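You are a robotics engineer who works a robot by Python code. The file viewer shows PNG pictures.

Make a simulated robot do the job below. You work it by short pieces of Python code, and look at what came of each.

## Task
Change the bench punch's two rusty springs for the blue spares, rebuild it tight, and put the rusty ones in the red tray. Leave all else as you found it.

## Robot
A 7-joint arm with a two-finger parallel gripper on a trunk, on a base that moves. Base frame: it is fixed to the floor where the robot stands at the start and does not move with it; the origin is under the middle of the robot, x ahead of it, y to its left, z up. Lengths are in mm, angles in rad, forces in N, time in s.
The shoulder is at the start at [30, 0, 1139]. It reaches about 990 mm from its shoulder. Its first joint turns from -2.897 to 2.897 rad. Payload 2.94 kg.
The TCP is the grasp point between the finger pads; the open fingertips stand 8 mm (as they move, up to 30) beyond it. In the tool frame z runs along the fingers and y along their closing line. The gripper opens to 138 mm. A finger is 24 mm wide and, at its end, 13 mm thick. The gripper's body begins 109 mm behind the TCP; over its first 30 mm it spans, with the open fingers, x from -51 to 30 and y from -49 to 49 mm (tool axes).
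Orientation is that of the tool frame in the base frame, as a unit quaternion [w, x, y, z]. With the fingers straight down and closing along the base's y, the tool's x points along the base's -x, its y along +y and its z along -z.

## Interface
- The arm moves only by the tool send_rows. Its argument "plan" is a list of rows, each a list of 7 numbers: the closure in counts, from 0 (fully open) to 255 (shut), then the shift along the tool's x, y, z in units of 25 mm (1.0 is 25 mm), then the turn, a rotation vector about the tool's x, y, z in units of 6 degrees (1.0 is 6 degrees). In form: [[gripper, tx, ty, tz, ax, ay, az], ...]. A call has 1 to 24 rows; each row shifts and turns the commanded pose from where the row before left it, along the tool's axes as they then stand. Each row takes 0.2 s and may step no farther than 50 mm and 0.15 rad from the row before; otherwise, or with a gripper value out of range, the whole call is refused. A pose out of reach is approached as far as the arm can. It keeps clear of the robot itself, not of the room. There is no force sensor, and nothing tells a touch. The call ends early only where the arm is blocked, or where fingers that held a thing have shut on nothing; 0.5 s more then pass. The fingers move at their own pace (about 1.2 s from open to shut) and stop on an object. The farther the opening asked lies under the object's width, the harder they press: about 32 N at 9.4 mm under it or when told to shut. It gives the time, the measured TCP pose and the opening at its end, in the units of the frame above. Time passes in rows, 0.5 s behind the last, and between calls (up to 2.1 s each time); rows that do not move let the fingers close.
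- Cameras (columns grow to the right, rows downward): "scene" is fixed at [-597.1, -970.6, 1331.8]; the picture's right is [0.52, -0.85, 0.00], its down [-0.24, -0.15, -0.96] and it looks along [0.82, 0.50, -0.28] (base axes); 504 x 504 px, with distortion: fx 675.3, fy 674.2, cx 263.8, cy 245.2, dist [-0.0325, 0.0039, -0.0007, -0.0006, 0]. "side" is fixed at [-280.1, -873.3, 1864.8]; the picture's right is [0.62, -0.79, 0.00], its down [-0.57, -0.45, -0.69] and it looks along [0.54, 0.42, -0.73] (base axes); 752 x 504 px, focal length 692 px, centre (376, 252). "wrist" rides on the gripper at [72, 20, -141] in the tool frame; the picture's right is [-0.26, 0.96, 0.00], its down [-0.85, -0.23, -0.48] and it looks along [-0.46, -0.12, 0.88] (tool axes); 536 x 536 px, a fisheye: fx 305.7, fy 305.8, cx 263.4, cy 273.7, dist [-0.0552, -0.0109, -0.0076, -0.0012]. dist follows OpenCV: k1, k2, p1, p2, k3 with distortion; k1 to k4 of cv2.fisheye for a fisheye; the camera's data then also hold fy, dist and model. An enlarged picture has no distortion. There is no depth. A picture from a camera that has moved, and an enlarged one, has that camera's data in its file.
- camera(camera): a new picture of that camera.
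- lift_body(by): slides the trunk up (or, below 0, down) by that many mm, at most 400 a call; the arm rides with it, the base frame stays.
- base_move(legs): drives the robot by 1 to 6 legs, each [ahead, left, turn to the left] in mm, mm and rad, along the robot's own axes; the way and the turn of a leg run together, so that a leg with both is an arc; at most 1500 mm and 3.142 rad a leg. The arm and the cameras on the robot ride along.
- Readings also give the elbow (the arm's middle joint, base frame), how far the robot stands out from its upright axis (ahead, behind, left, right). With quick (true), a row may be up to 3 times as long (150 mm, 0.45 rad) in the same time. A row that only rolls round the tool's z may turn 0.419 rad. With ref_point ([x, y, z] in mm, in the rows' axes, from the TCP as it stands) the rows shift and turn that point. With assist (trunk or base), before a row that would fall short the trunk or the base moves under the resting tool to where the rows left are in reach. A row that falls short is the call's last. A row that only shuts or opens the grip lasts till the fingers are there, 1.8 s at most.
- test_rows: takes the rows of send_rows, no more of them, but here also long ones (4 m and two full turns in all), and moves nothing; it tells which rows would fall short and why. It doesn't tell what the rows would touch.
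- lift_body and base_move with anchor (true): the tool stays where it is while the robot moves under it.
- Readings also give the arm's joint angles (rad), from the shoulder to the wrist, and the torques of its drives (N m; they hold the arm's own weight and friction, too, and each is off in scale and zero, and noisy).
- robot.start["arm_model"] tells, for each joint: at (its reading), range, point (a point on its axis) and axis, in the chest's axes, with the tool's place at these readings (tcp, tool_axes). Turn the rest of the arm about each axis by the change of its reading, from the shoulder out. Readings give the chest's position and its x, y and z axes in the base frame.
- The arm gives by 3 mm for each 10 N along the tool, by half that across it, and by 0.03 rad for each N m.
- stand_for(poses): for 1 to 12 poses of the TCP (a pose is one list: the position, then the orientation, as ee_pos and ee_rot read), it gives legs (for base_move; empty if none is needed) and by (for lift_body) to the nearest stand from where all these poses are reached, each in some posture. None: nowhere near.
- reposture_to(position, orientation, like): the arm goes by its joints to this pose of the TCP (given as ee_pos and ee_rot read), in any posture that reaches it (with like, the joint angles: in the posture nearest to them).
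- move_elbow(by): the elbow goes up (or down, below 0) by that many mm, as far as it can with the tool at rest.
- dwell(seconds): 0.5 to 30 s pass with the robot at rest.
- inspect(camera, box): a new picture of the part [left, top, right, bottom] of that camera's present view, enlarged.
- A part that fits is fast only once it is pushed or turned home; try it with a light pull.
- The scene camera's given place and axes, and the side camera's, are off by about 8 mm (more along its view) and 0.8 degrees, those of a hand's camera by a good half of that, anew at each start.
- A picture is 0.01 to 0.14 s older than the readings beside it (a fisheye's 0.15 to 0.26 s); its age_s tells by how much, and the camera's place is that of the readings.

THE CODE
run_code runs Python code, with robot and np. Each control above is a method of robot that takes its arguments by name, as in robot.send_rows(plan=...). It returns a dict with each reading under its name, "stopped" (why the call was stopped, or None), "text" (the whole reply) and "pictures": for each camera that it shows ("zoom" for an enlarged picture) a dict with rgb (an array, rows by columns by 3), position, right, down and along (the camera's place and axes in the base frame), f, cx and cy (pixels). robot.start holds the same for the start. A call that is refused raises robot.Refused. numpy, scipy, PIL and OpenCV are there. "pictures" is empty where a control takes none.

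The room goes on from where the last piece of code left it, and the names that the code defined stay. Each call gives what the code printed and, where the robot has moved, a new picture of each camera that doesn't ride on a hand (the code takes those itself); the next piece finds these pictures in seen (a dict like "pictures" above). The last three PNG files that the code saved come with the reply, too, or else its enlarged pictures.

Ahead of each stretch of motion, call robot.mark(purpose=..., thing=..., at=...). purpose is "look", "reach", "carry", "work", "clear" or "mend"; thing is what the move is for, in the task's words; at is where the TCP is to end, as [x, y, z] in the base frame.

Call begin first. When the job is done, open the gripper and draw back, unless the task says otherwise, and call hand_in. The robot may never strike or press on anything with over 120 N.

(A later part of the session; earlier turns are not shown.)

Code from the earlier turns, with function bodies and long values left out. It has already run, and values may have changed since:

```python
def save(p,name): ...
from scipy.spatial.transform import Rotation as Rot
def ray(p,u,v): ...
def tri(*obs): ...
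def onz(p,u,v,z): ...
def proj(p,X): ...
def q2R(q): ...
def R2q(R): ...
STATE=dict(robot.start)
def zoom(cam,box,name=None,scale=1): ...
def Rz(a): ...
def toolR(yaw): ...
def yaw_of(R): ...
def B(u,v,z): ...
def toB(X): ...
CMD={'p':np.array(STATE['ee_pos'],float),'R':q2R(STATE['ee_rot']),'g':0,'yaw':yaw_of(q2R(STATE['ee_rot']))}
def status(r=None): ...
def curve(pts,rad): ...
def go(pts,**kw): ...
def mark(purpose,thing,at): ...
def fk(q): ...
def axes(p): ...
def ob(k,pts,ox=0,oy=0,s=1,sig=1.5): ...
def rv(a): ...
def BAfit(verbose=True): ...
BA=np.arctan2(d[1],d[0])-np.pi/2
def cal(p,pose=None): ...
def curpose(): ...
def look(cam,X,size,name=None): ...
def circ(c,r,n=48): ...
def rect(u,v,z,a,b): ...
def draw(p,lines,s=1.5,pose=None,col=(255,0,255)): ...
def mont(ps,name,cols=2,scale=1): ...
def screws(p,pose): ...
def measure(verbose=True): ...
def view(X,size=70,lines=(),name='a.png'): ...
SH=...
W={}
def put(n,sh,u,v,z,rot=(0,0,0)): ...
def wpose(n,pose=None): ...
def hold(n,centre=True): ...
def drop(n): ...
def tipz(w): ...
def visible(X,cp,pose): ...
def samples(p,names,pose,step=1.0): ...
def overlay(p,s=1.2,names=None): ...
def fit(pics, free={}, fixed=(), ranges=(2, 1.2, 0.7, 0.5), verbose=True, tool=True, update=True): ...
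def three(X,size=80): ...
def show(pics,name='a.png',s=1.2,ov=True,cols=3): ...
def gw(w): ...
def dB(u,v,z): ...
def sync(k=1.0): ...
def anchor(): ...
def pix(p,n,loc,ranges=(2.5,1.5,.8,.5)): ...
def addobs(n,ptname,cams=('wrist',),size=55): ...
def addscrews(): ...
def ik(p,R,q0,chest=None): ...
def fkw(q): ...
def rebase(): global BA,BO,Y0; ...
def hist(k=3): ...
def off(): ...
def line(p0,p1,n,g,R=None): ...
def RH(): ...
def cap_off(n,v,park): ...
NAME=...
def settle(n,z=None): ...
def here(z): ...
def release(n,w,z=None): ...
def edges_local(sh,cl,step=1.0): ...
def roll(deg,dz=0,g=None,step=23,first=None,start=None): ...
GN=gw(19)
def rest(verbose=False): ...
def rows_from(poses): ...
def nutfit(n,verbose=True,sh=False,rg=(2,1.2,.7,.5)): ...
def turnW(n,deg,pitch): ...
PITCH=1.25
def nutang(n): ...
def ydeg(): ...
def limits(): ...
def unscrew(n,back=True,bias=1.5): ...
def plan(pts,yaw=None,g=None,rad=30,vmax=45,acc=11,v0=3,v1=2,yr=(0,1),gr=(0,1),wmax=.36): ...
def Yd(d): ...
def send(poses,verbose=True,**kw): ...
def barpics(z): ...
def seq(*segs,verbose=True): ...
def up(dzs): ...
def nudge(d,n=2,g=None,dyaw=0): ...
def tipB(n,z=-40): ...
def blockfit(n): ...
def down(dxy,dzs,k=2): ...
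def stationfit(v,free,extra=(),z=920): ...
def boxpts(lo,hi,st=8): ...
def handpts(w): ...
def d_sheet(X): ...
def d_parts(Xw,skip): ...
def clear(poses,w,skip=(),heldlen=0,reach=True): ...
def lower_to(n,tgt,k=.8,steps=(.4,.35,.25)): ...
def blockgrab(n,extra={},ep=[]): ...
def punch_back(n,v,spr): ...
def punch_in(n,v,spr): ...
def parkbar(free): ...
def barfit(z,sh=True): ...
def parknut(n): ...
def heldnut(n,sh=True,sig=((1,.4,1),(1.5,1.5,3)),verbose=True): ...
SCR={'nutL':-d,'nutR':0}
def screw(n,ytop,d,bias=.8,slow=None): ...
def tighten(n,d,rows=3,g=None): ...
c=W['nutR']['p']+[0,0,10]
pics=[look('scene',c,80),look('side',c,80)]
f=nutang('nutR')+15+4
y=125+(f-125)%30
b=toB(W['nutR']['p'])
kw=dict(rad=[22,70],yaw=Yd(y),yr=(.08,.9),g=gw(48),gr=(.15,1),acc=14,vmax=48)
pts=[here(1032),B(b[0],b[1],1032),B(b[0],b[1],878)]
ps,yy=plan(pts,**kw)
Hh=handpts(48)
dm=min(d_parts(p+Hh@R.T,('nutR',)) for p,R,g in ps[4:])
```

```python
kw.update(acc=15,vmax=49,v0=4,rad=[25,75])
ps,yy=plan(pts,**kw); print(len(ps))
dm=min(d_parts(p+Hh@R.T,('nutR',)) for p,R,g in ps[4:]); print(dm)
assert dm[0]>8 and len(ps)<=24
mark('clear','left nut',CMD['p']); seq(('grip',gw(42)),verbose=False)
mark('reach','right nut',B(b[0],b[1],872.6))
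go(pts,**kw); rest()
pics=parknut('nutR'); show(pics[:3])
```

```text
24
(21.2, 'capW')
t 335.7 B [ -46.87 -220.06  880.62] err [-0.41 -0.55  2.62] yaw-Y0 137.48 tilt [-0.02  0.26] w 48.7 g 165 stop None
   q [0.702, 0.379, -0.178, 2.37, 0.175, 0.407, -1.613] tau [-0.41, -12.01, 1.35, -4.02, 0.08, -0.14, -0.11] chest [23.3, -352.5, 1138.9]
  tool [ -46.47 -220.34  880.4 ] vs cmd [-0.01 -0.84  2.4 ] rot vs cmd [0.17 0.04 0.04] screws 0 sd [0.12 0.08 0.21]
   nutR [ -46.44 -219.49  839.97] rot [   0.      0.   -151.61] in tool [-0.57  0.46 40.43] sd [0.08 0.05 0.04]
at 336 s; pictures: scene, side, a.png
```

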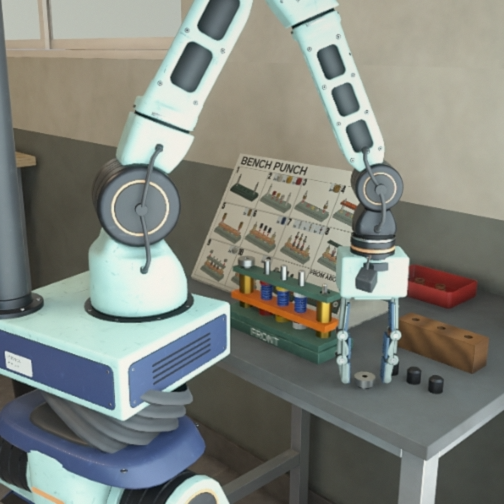

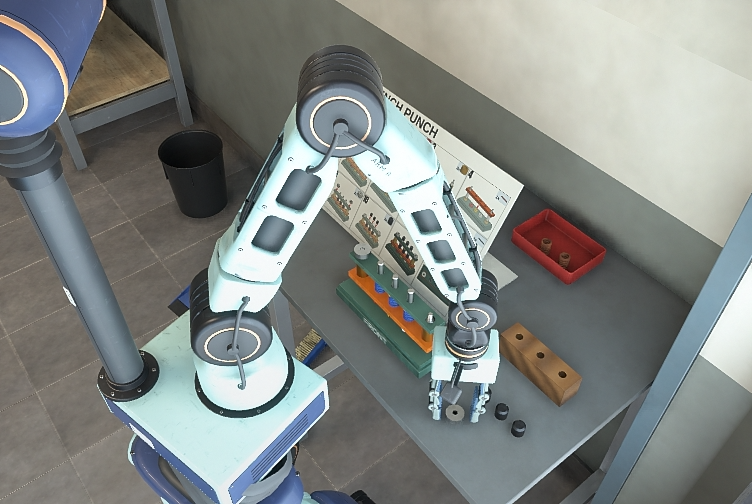

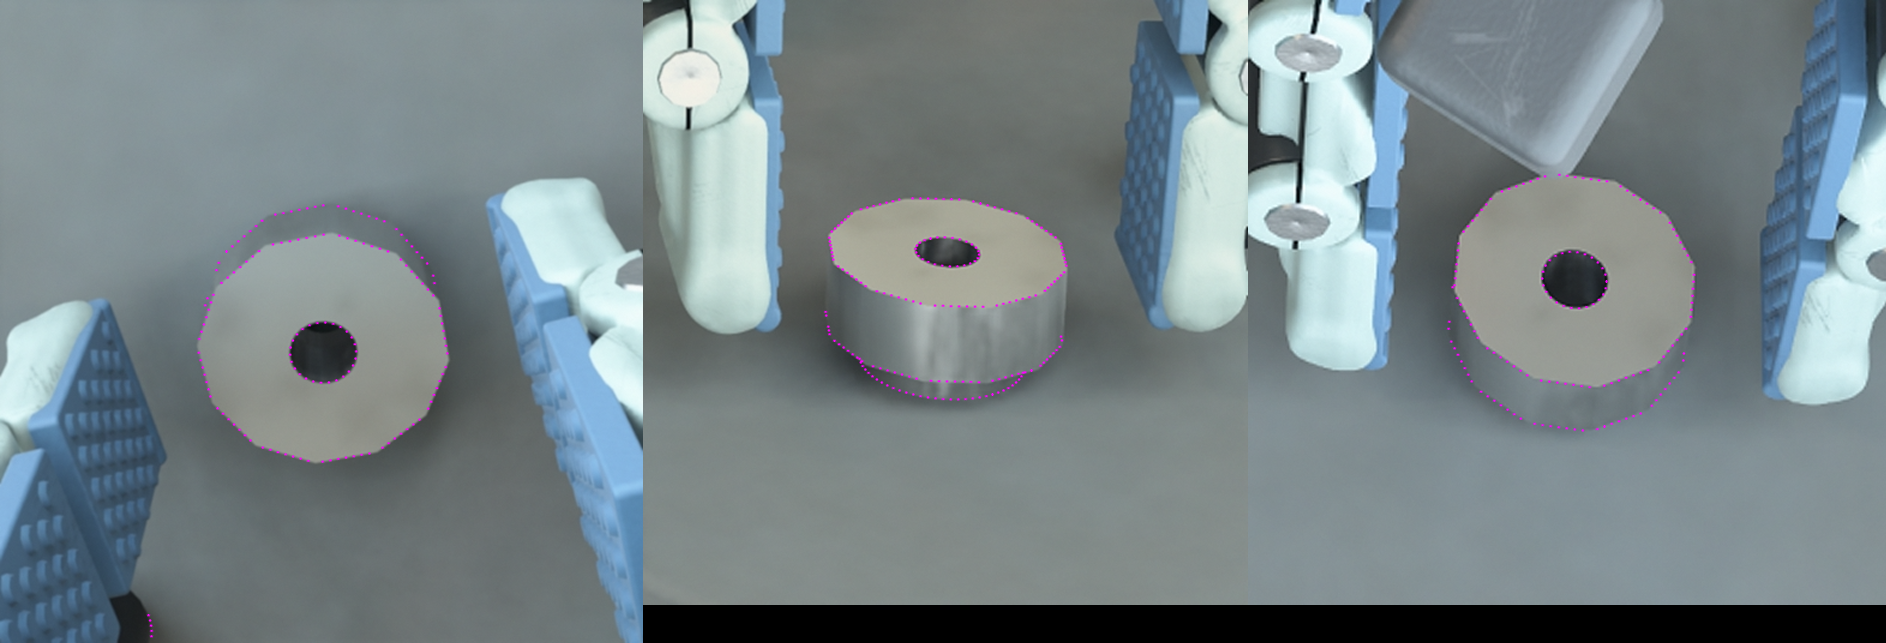

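```python
seq(down((0,.6),[3,3,2])); rest(); pics=parknut('nutR')
tp,tR=curpose(); t=tR.T@(W['nutR']['p']-tp)
assert abs(t[0])<1.3 and 30.5<t[2]<34.5
hold('nutR'); W['nutR']['held'][0][2]+=1.0
seq(('grip',GN))
pts=[here(1014),B(0,-95,1014),B(0,-95,999)];kw=dict(rad=[35,10],yaw=Yd(225),yr=(.15,.92))
ps,yy=plan(pts,**kw); clear(ps,30,skip=('nutR',),heldlen=35)
Hh=np.vstack([handpts(30),boxpts((-16,-16,18),(16,16,35),5)]); dm=min(d_parts(p+Hh@R.T,('nutR','studR')) for p,R,g in ps); print(dm); assert dm[0]>8
mark('carry','right nut',B(0,-95,983.5))
go(pts,**kw); rest(); heldnut('nutR');
```

```text
t 337.0 B [ -46.83 -218.5   872.02] err [-0.38  0.4   2.02] yaw-Y0 137.47 tilt [0.04 0.16] w 48.7 g 165 stop None
   q [0.707, 0.4, -0.166, 2.374, 0.185, 0.38, -1.616] tau [-0.25, -12.03, 1.34, -3.37, 0.05, -0.07, -0.11] chest [23.3, -352.5, 1138.8]
  tool [ -46.25 -218.48  871.83] vs cmd [0.2  0.42 1.83] rot vs cmd [ 0.13 -0.01  0.01] screws 0 sd [0.13 0.08 0.21]
   nutR [ -46.38 -219.48  839.93] rot [   0.      0.   -151.55] in tool [ 0.88 -0.62 31.9 ] sd [0.07 0.05 0.04]
t 338.3 B [ -46.91 -218.62  872.12] err [-0.45  0.28  2.12] yaw-Y0 137.47 tilt [0.04 0.16] w 32.3 g 219 stop None
   q [0.707, 0.4, -0.166, 2.374, 0.185, 0.38, -1.616] tau [-0.73, -11.84, 0.78, -3.57, 0.03, -0.01, -0.06] chest [23.3, -352.5, 1138.8]
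  rows 16 hand-sheet 100 arm-sheet 222 parts (3.3, 'studR') q end [ 0.29  0.05 -0.17  2.31  0.01  0.78 -2.57]
   every row is in reach
(17.9, 'bar')
t 342.0 B [ -0.64 -95.18 999.72] err [-0.64 -0.18  0.72] yaw-Y0 -134.91 tilt [0. 0.] w 32.3 g 219 stop None
   q [0.503, 0.049, 0.058, 2.311, -0.005, 0.782, -2.555] tau [-0.7, -9.52, 1.44, -6.34, 0.05, 0.08, -0.03] chest [23.3, -352.5, 1138.8]
  tool [  -0.07  -94.42 1000.34] vs cmd [-0.07  0.58  1.34] rot vs cmd [ 0.07 -0.08  0.09] screws 8 sd [0.06 0.05 0.08]
   nutR [  0.31 -94.69 967.68] rot [  1.08   0.21 -63.85] in tool [ 0.45 -0.02 32.66] sd [0.16 0.15 0.17]
at 342 s; pictures: scene, side, a.png
```

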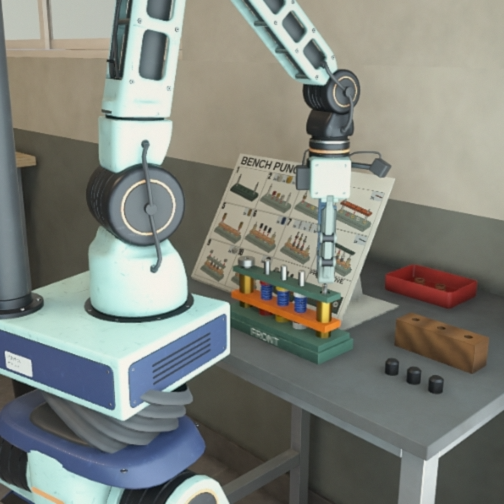

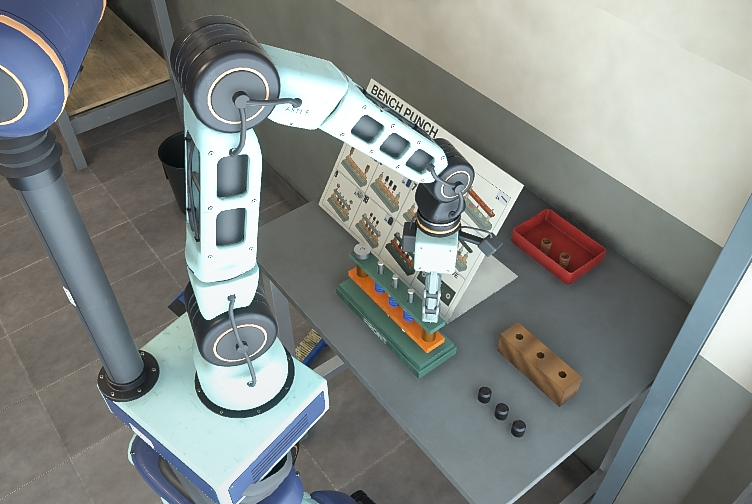

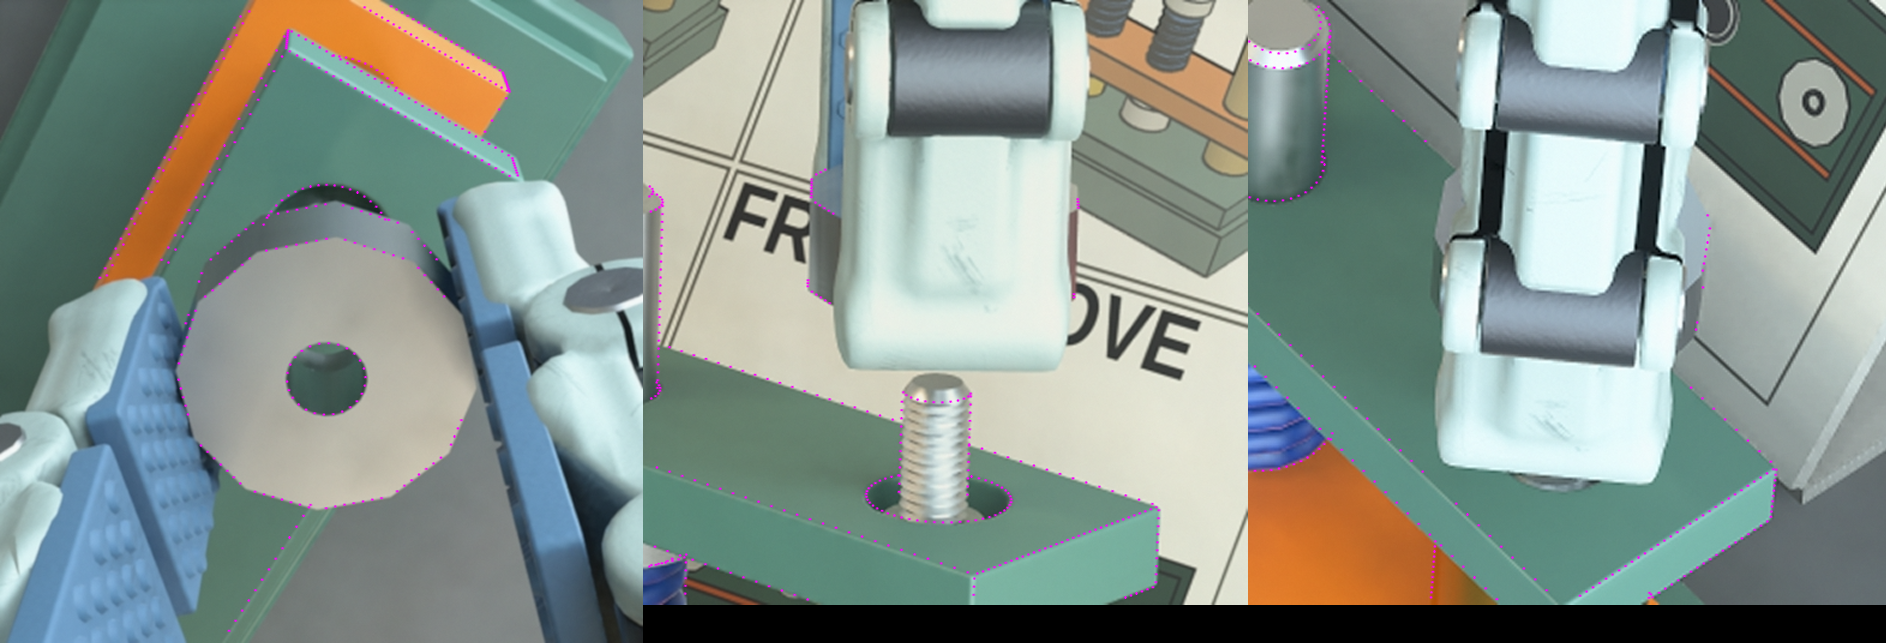

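```python
lower_to('nutR',(-0.1,-95.05,949.3),k=.65,steps=(.15,.2,.25,.25,.15))
heldnut('nutR',sig=((.5,.3,1),(1,1,2))); print(limits())
```

```text
t 343.6 B [ -0.34 -94.69 983.42] err [-0.08  0.54  2.81] yaw-Y0 -134.91 tilt [-0.03 -0.11] w 32.3 g 219 stop None
   q [0.501, 0.087, 0.056, 2.33, -0.009, 0.724, -2.552] tau [-0.19, -7.97, 0.97, -6.46, 0.02, -0.55, -0.17] chest [23.2, -352.3, 1138.9]
  tool [ -0.23 -94.66 982.58] vs cmd [0.03 0.58 1.97] rot vs cmd [ 0.11 -0.01  0.1 ] screws 8 sd [0.06 0.07 0.08]
   nutR [ -0.   -94.82 950.07] rot [  1.09   0.56 -64.06] in tool [ 0.32  0.   32.51] sd [0.16 0.15 0.21]
(np.float64(-89.72571686536122), np.float64(247.17346667156286))
at 344 s; pictures: scene, side, a.png
```

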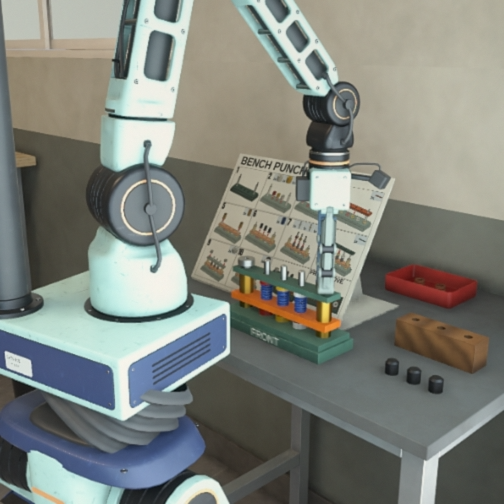

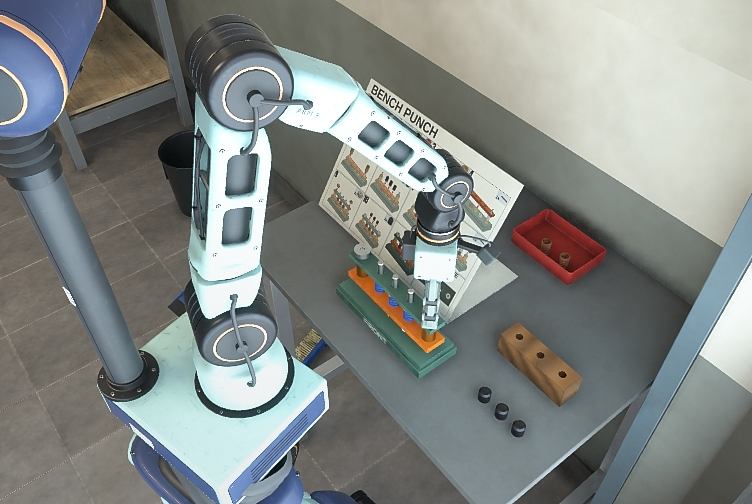

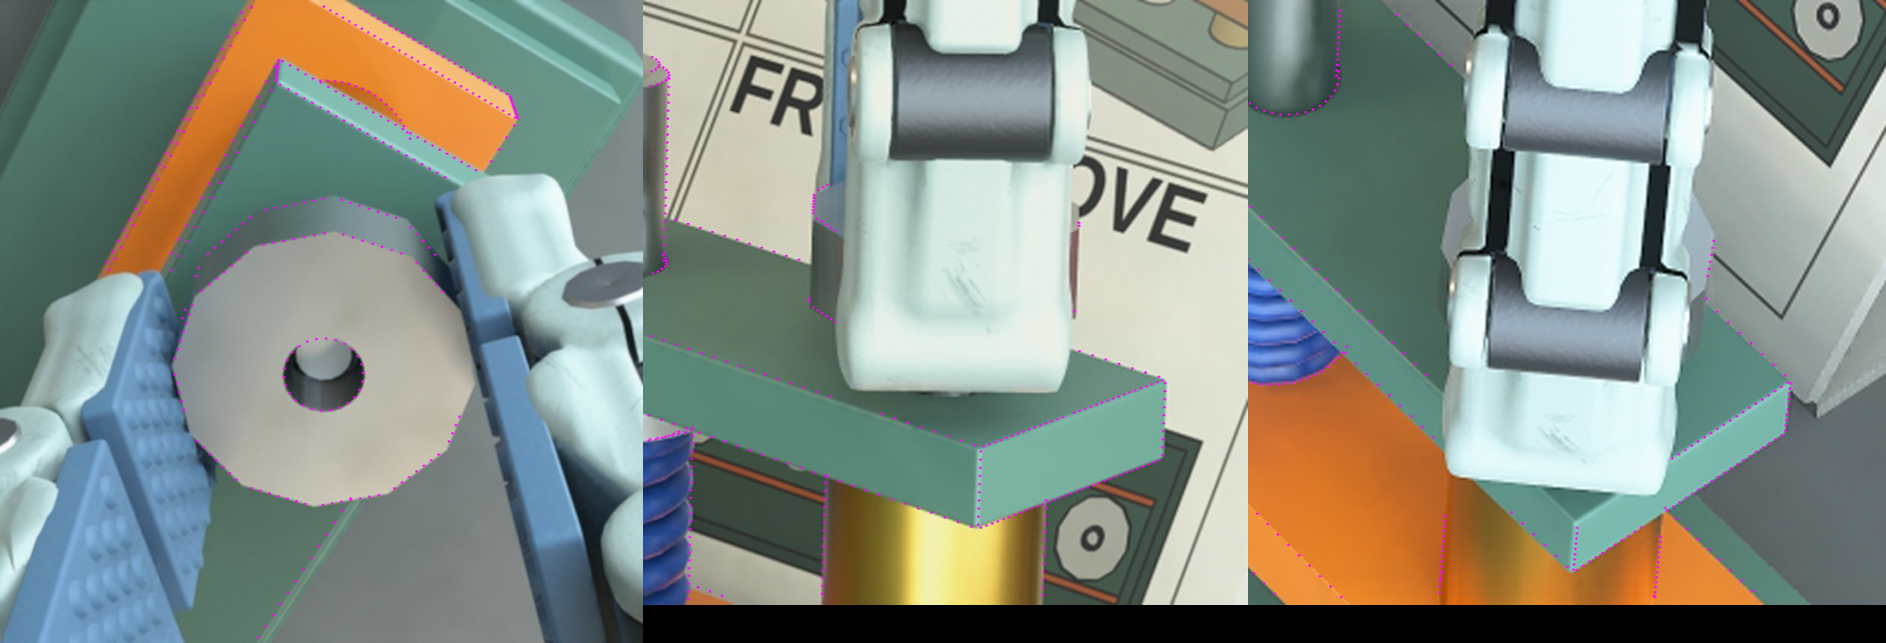

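```python
mark('work','right nut',B(0,-95,981))
d=-303
seq(roll(d,PITCH*d/360-1.0,GN,step=23.5,first=[6,12,18])); rest()
SCR['nutR']=-d
heldnut('nutR',sig=((.5,.3,1),(1,1,5))); heldnut('nutR',sig=((.5,.3,1),(1,1,5))); print(limits(),d)
```

```text
t 347.7 B [ -0.97 -94.64 981.62] err [-0.71  0.59  3.06] yaw-Y0 -78.19 tilt [ 0.03 -0.11] w 32.3 g 219 stop None
   q [0.127, 0.094, -0.333, 2.334, 0.044, 0.719, 2.686] tau [-0.94, -8.37, 0.46, -6.29, -0.17, -0.05, -0.08] chest [23.3, -352.4, 1138.9]
  tool [ -0.52 -95.01 981.36] vs cmd [-0.26  0.22  2.79] rot vs cmd [-0.05 -0.05 -0.05] screws 8 sd [0.04 0.04 0.06]
   nutR [ -0.08 -94.96 948.74] rot [ 0.33  0.27 -7.66] in tool [ 0.42  0.01 32.62] sd [0.11 0.1  0.08]
  tool [ -0.54 -95.03 981.35] vs cmd [-0.28  0.2   2.79] rot vs cmd [-0.05 -0.05 -0.04] screws 8 sd [0.04 0.04 0.06]
   nutR [ -0.07 -94.99 948.76] rot [ 0.25  0.15 -7.64] in tool [ 0.45  0.02 32.6 ] sd [0.11 0.1  0.08]
(np.float64(-92.55312799632291), np.float64(244.34605554060113)) -303
at 348 s; pictures: scene, side, a.png
```

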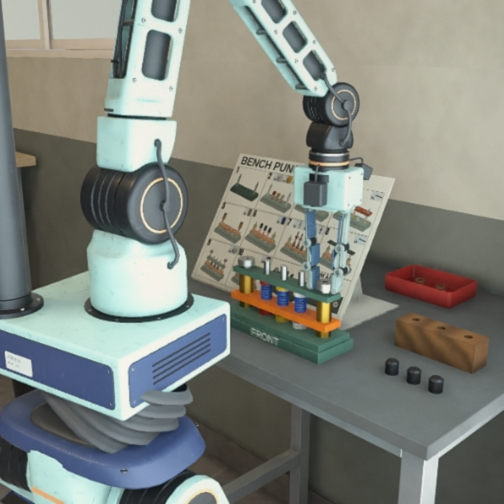

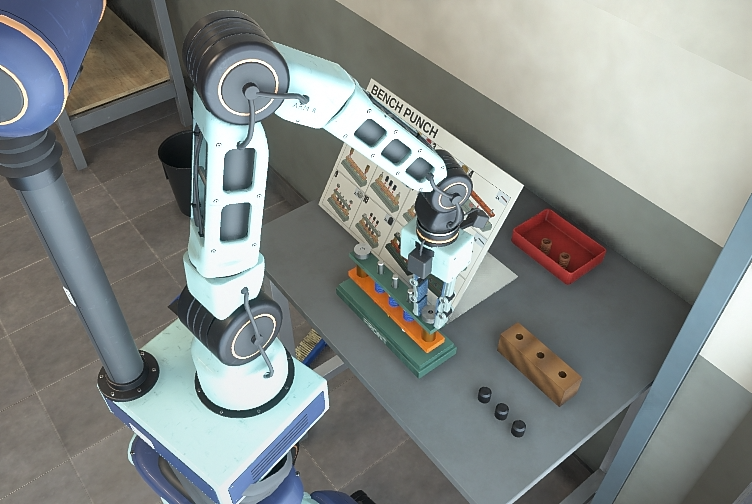

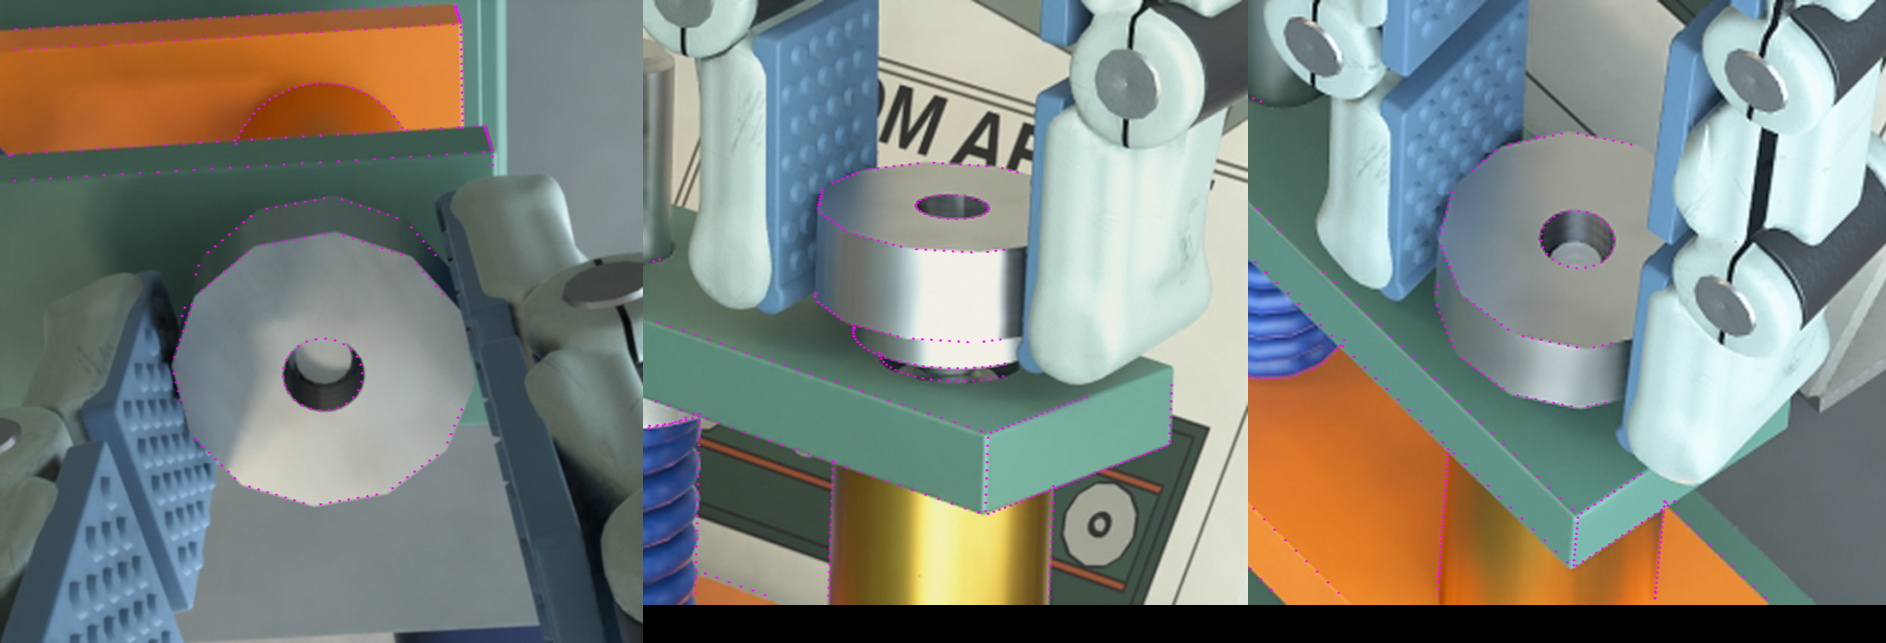

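```python
NA={'nutR':nutang('nutR') if W['nutR']['held'] is None else np.degrees(Rot.from_matrix(Rz(BA).T@wpose('nutR')[1]).as_rotvec()[2])}
def screw2(n,ytop,yend=None,d=None,bias=.6,lift=.8):
    if W[n]['held'] is not None: drop(n)
    c=toB(W[n]['p']);v=95*np.sign(c[1])
    f=NA[n]-8;y=ytop-45+(f-(ytop-45))%45
    if d is None: d=y-yend
    dz=c[2]+33.0+lift-toB(curpose()[0])[2]
    seq(('grip',gw(41)),roll(y-ydeg(),dz,gw(41),step=23.5,first=[12]),verbose=False)
    rest();nutfit(n,False);e=toB(curpose()[0])-[0,v,c[2]+33];print('open: yaw %.1f off'%ydeg(),e,'nut z %.2f'%toB(W[n]['p'])[2],'q',STATE['joint angles'])
    pre=[]
    if np.hypot(*e[:2])>1.3: pre=[('poses',[(CMD['p']-dB(e[0],e[1],0)*.7,CMD['R'],GN)])]
    z0=toB(W[n]['p'])[2];a0=nutang(n)
    st=(pre[0][1][0][0] if pre else CMD['p'],CMD['yaw'])
    seq(*pre,('grip',GN),roll(-d,-PITCH*d/360-bias,GN,step=23.5,start=st,first=[10]),verbose=False)
    rest();turnW(n,-d,PITCH);pics=nutfit(n,False);pics=nutfit(n,False)
    lag=(nutang(n)-(a0-d)+15)%30-15;SCR[n]+=d-lag;NA[n]+=-d+lag
    z1=toB(W[n]['p'])[2];tp,tR=curpose()
    print('turned %.0f total %.0f nut z %.2f sink %.2f lag %.1f nutang %.1f'%(d,SCR[n],z1,z0-z1,lag,nutang(n)),'in tool',tR.T@(W[n]['p']-tp),'tool-cmd',(tp-CMD['p'])@Rz(BA),'w',STATE['gripper_width'],'tau',STATE['joint torques'],'q7',STATE['joint angles'][6],'yaw',ydeg(),'t',STATE['clock'])
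    return z0-z1-PITCH*d/360,pics
mark('work','right nut',B(0,-95,980))
e,pics=screw2('nutR',236,yend=-76,lift=1.2)
if abs(e)<.35: e,pics=screw2('nutR',236,yend=-72,lift=.6)
show(pics[:3])
```

```text
open: yaw 209.4 off [-0.25 -0.95 -0.24] nut z 949.01 q [0.454, 0.091, 0.002, 2.33, 0.003, 0.723, -2.297]
turned 285 total 589 nut z 947.75 sink 1.27 lag -0.4 nutang 6.7 in tool [-0.55 -0.01 32.69] tool-cmd [0.81 0.4  1.86] w 29.5 tau [0.02, -8.99, 0.64, -5.52, -0.4, 0.16, 0.0] q7 2.642 yaw -76.00000000000001 t 356.6
open: yaw 193.6 off [ 0.17 -0.43  0.55] nut z 947.90 q [0.415, 0.091, -0.038, 2.332, 0.009, 0.721, -2.026]
turned 266 total 855 nut z 946.85 sink 1.05 lag -0.6 nutang 10.8 in tool [-0.3  -0.01 33.51] tool-cmd [0.5  0.32 2.39] w 29.7 tau [-0.2, -8.09, 0.62, -5.83, -0.59, 0.33, -0.03] q7 2.571 yaw -72.00000000000001 t 364.5
at 364 s; pictures: scene, side, a.png
```

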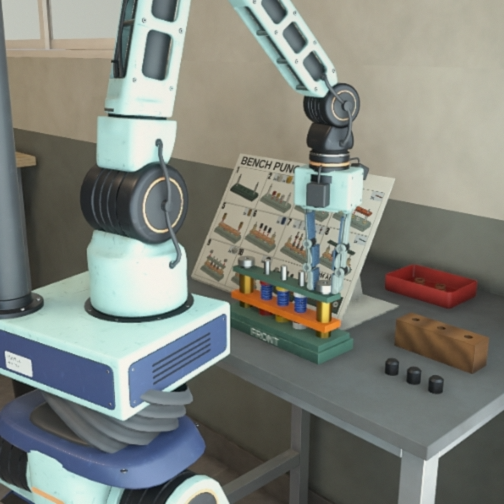

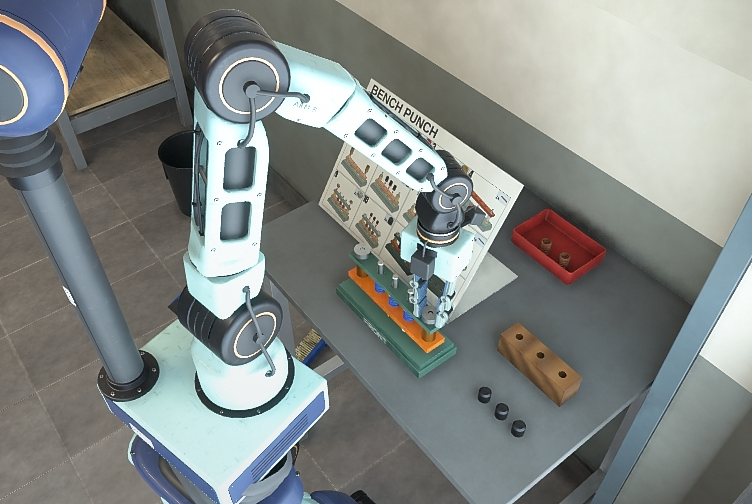

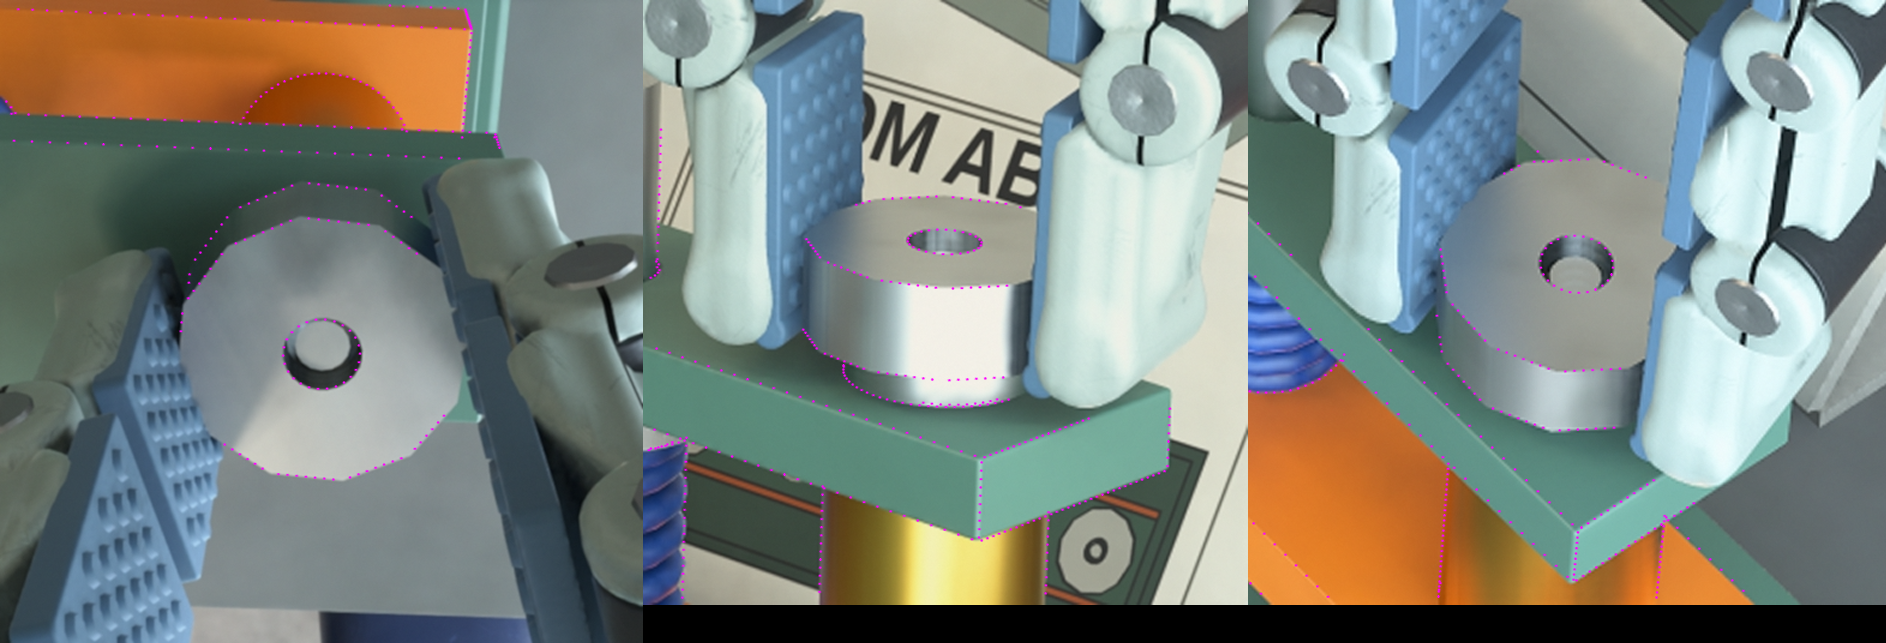

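```python
mark('work','right nut',B(0,-95,979))
e,pics=screw2('nutR',246,d=240,bias=.3,lift=0)
show(pics[:3])
```

```text
open: yaw 242.4 off [-0.41 -0.45 -0.14] nut z 946.86 q [0.463, 0.094, 0.014, 2.335, -0.005, 0.714, -2.862]
turned 240 total 1096 nut z 946.15 sink 0.71 lag -0.7 nutang 10.5 in tool [ 0.35  0.19 32.45] tool-cmd [-0.07 -0.18  2.28] w 29.4 tau [-0.69, -8.94, 1.17, -6.01, 0.04, 0.1, -0.08] q7 1.276 yaw 2.445129481743849 t 372.8
at 373 s; pictures: scene, side, a.png
```

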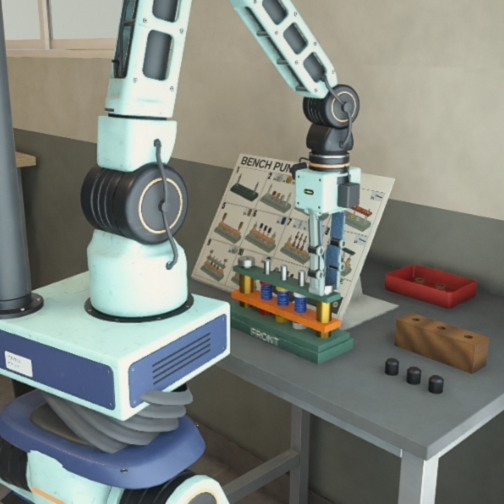

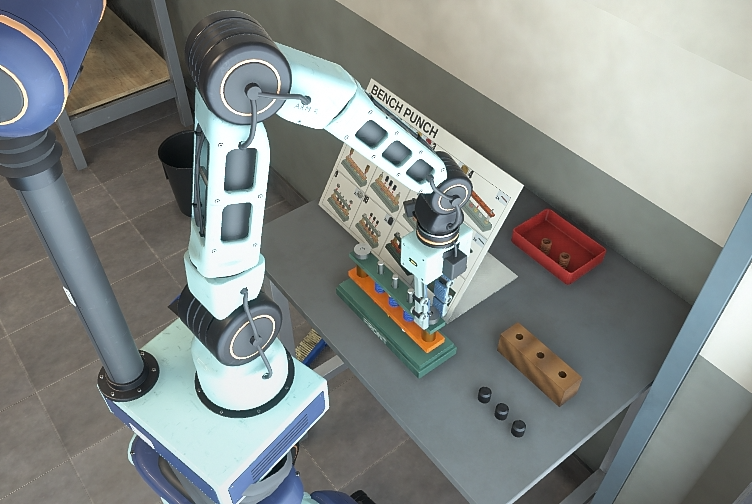

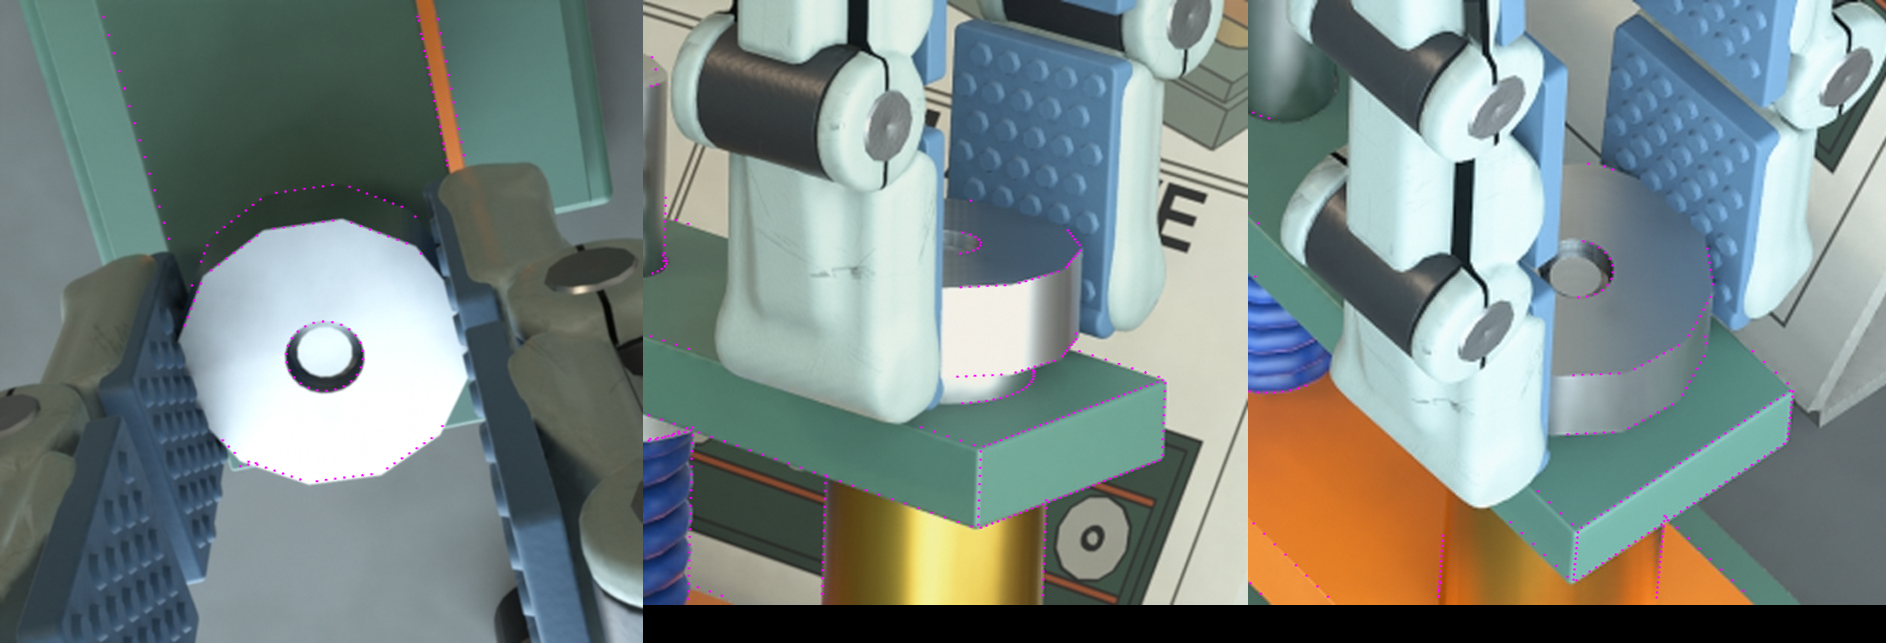

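```python
pics=tighten('nutR',36,rows=5)
if STATE['gripper_width']<30.2: pics=tighten('nutR',16,rows=3)
show(pics[:3])
```

```text
cmd -36 nut moved [np.float64(1.3), np.float64(-25.2), np.float64(-29.3)] nutang -18.8 z 946.01 tau7 0.41 0.25 tool lag 0.72 w 30.7 yaw -33.6 total 1131.617544259866
at 375 s; pictures: scene, side, a.png
```

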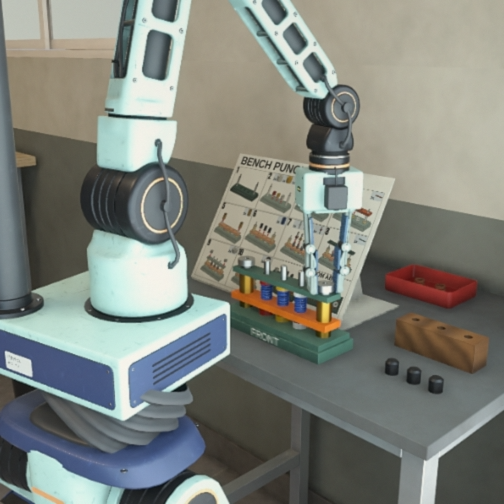

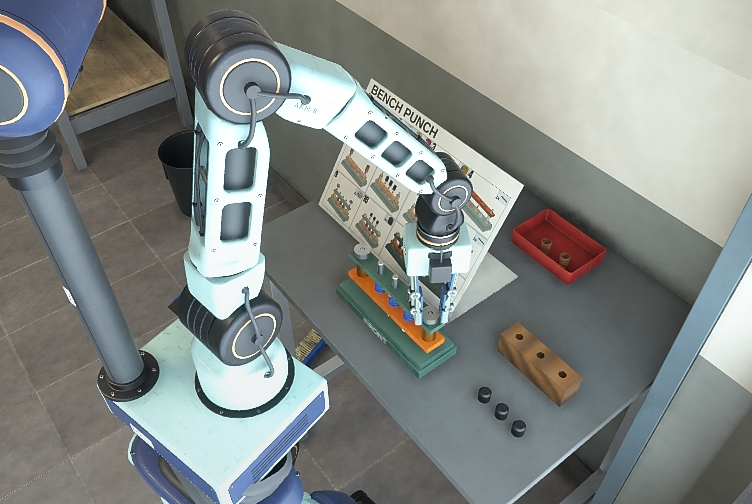

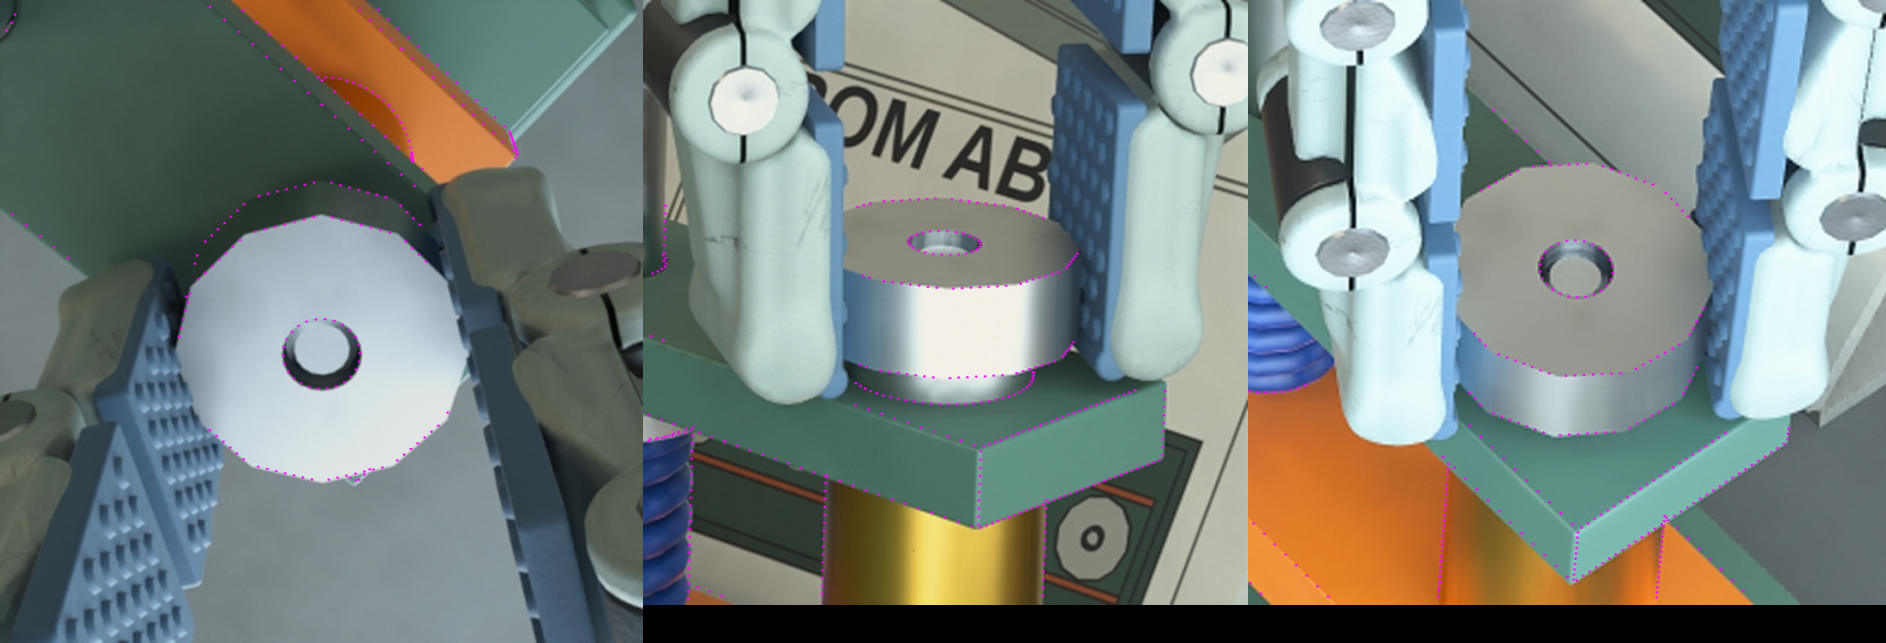

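```python
print(SH[W['capW']['sh']],NAME)
GC=gw(10)
def parkcap(n,sh=True):
    c=wpose(n)[0]+[0,0,11]
    pics=three(c,70)+[look('wrist',B(0,-100,920),130),look('wrist',B(130,-240,880),170)]
    fit(pics,free={n:((.4,.4,.05),(.01,.01,.01))},fixed=['orange','bar','slvR','nutR','block']+[k for k in('capW','capY','capR') if k!=n and toB(W[k]['p'])[2]<900])
    if sh: show(pics[:3])
    return pics
b=toB(W['capW']['p'])
pts=[here(1016),B(b[0],b[1],1016),B(b[0],b[1],877)];kw=dict(rad=[18,45],yaw=Yd(0),yr=(.1,.7),acc=13)
ps,yy=plan(pts,**kw); clear(ps[2:],41,skip=('capW','nutR'),reach=False)
mark('clear','right nut',CMD['p']); seq(('grip',gw(41)),verbose=False)
mark('reach','cap of the white punch',B(b[0],b[1],871.6))
go(pts,**kw); rest(); parkcap('capW');
```

```text
{'prof': [(11, 0), (11, 19), (8, 22)]} {'capW': 'cap of the white punch', 'capY': 'cap of the yellow punch', 'capR': 'cap of the red punch', 'nutR': 'right nut', 'nutL': 'left nut', 'bar': 'top bar', 'punW': 'white punch', 'punR': 'red punch', 'sprW': 'rusty spring', 'sprR': 'rusty spring', 'sp1': 'blue spare spring', 'sp2': 'blue spare spring'}
  rows 11 hand-sheet 96 arm-sheet 196 parts (24.7, 'capY') q end [ 0.46  0.5  -0.35  2.19  0.35  0.51  0.74]
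t 378.2 B [  19.87 -222.25  880.12] err [0.46 0.3  3.12] yaw-Y0 0.11 tilt [-0.07 -0.09] w 41.4 g 178 stop None
   q [0.529, 0.483, -0.269, 2.185, 0.257, 0.501, 0.82] tau [-0.11, -13.91, 0.11, -3.93, -0.04, 0.09, -0.14] chest [23.3, -352.5, 1139.4]
  tool [  19.35 -223.17  879.65] vs cmd [-0.06 -0.63  2.65] rot vs cmd [-0.29  0.1   0.04] screws 8 sd [0.02 0.02 0.03]
   capW [  19.69 -222.77  840.07] rot [-0.  0. -0.] in tool [ 0.6   0.41 39.58] sd [0.04 0.05 0.04]
at 379 s; pictures: scene, side, a.png
```

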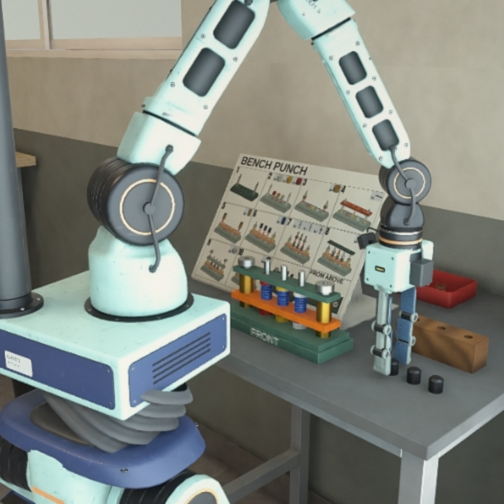

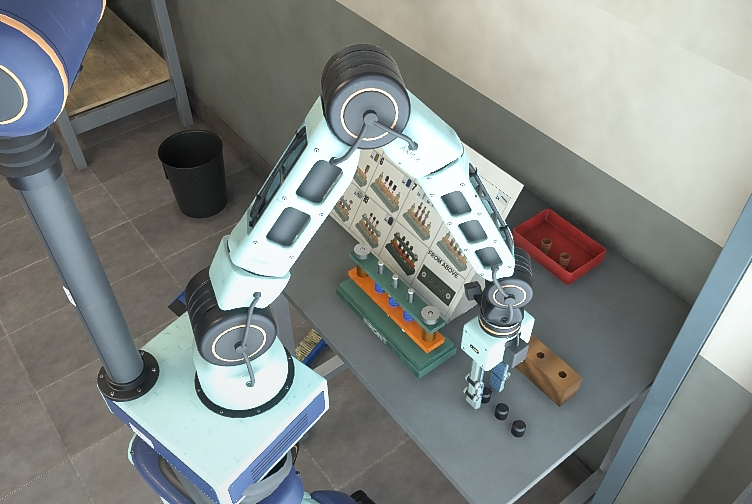

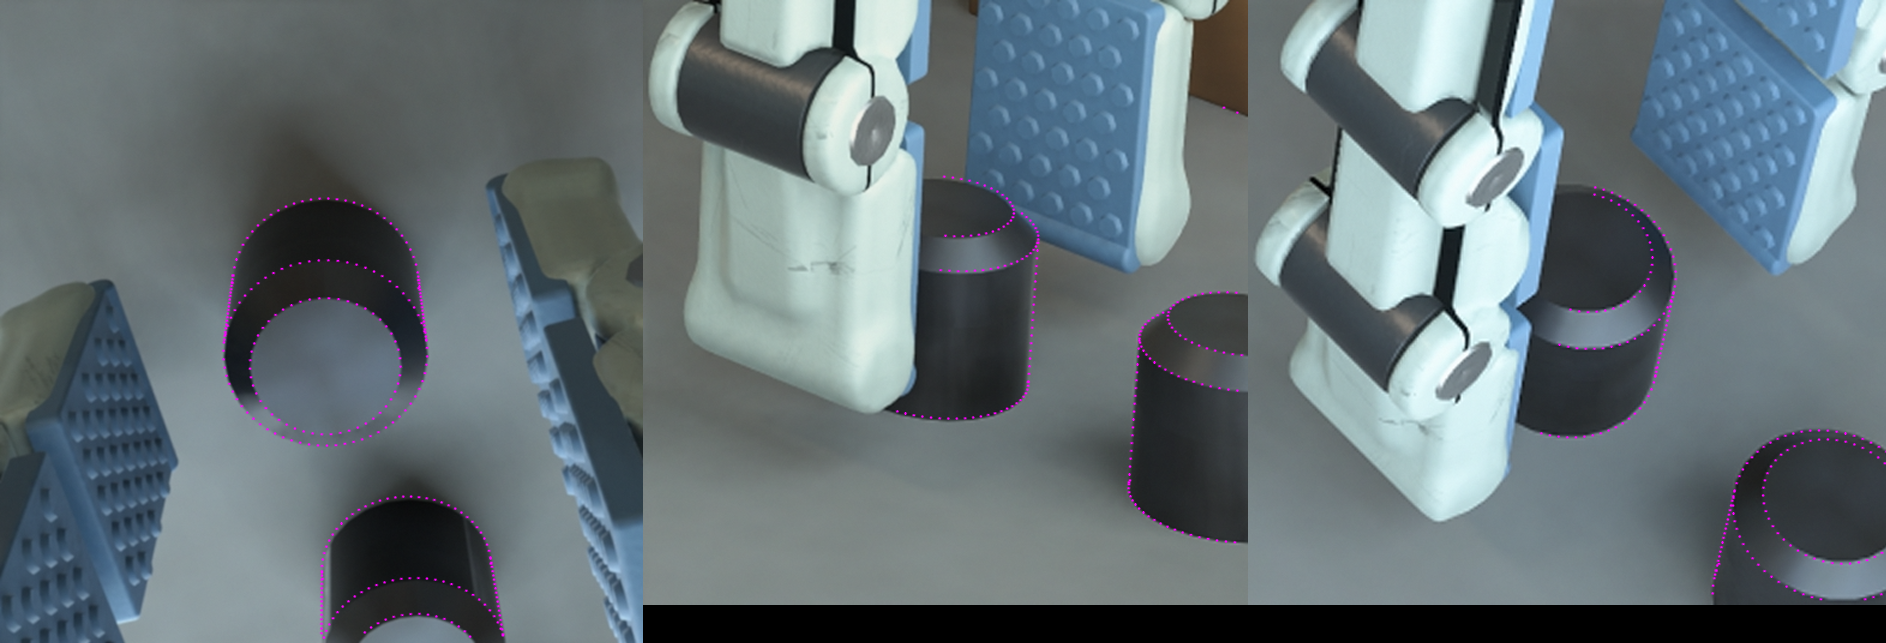

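```python
PUN={'capW':'punW','capY':'punY','capR':'punR'}
def capfit(n,sig=((.6,.3,1),(1,1.5,.01)),pun=True,sh=True,verbose=True):
    c=wpose(n)[0]+[0,0,2];pn=PUN[n]
    pics=three(c,70)+[look('wrist',B(0,toB(c)[1]+55,955),100),look('scene',B(0,toB(c)[1],925),70)]
    fr={n:sig}
    if pun: fr[pn]=((.2,.2,1),(.4,.4,.01))
    fit(pics,free=fr,fixed=['bar','nutL','nutR','orange']+[k for k in('punY','punW','punR') if k not in fr and k!=pn and toB(wpose('cap'+k[-1])[0])[2]<900],verbose=verbose)
    if verbose: print('   punch top',tipB(pn,43.6))
    if sh: show(pics[:3])
    return pics
def fetchcap(n,ztr):
    e=toB(W[n]['p'])-toB(curpose()[0]); dz=-(e[2]+32.3)
    seq(down(.6*e[:2],[dz*.4,dz*.35,dz*.25]),verbose=False); rest(); parkcap(n,False)
    tp,tR=curpose(); t=tR.T@(W[n]['p']-tp); assert abs(t[0])<1.6 and 30.5<t[2]<34.5
    hold(n); seq(('grip',GC))
    t=tipB(PUN[n],43.6)
    pts=[here(ztr),B(t[0],t[1],ztr),B(t[0],t[1],1008.5)];kw=dict(rad=[35,11],acc=13)
    ps,yy=plan(pts,**kw)
    Hh=np.vstack([handpts(22),boxpts((-11,-11,10),(11,11,34),5)]); dm=min(d_parts(p+Hh@R.T,(n,PUN[n])) for p,R,g in ps); print(dm); assert dm[0]>8
    mark('carry',NAME[n],B(t[0],t[1],992))
    go(pts,**kw); rest(); capfit(n)
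fetchcap('capW',1024)
```

```text
tool [  20.08 -223.13  872.96] vs cmd [ 0.46 -0.83  3.24] rot vs cmd [-0.22  0.13  0.07] screws 8 sd [0.02 0.02 0.03]
   capW [  19.75 -222.77  840.05] rot [-0.  0.  0.] in tool [ 0.49 -0.26 32.9 ] sd [0.05 0.05 0.04]
t 380.8 B [  19.63 -221.69  873.42] err [0.01 0.61 3.7 ] yaw-Y0 0.11 tilt [-0.07 -0.09] w 22.1 g 235 stop None
   q [0.536, 0.501, -0.262, 2.183, 0.265, 0.485, 0.813] tau [-0.59, -13.62, 0.47, -4.37, 0.13, -0.1, -0.13] chest [23.3, -352.5, 1139.4]
(19.5, 'capY')
t 383.8 B [   2.21  -42.49 1013.62] err [ 1.44 -0.21  5.12] yaw-Y0 0.11 tilt [-0.23 -0.11] w 22.1 g 235 stop None
   q [0.115, 0.016, -0.171, 2.309, 0.002, 0.819, 1.527] tau [-0.51, -8.86, 1.44, -6.57, 0.11, 0.07, -0.12] chest [23.4, -352.6, 1139.4]
  tool [   1.59  -43.23 1012.32] vs cmd [ 0.81 -0.95  3.82] rot vs cmd [-0.08  0.03  0.11] screws 8 sd [0.03 0.03 0.06]
   capW [  1.67 -42.91 978.99] rot [-0.03  0.34  0.03] in tool [ 0.37  0.1  33.33] sd [0.1  0.08 0.08]
   punW [  0.39 -42.39 927.43] rot [-0.22  0.4  -0.08] in tool [ 0.96 -1.15 84.89] sd [0.13 0.14 0.11]
   punch top [  0.69 -42.22 971.03]
at 384 s; pictures: scene, side, a.png
```

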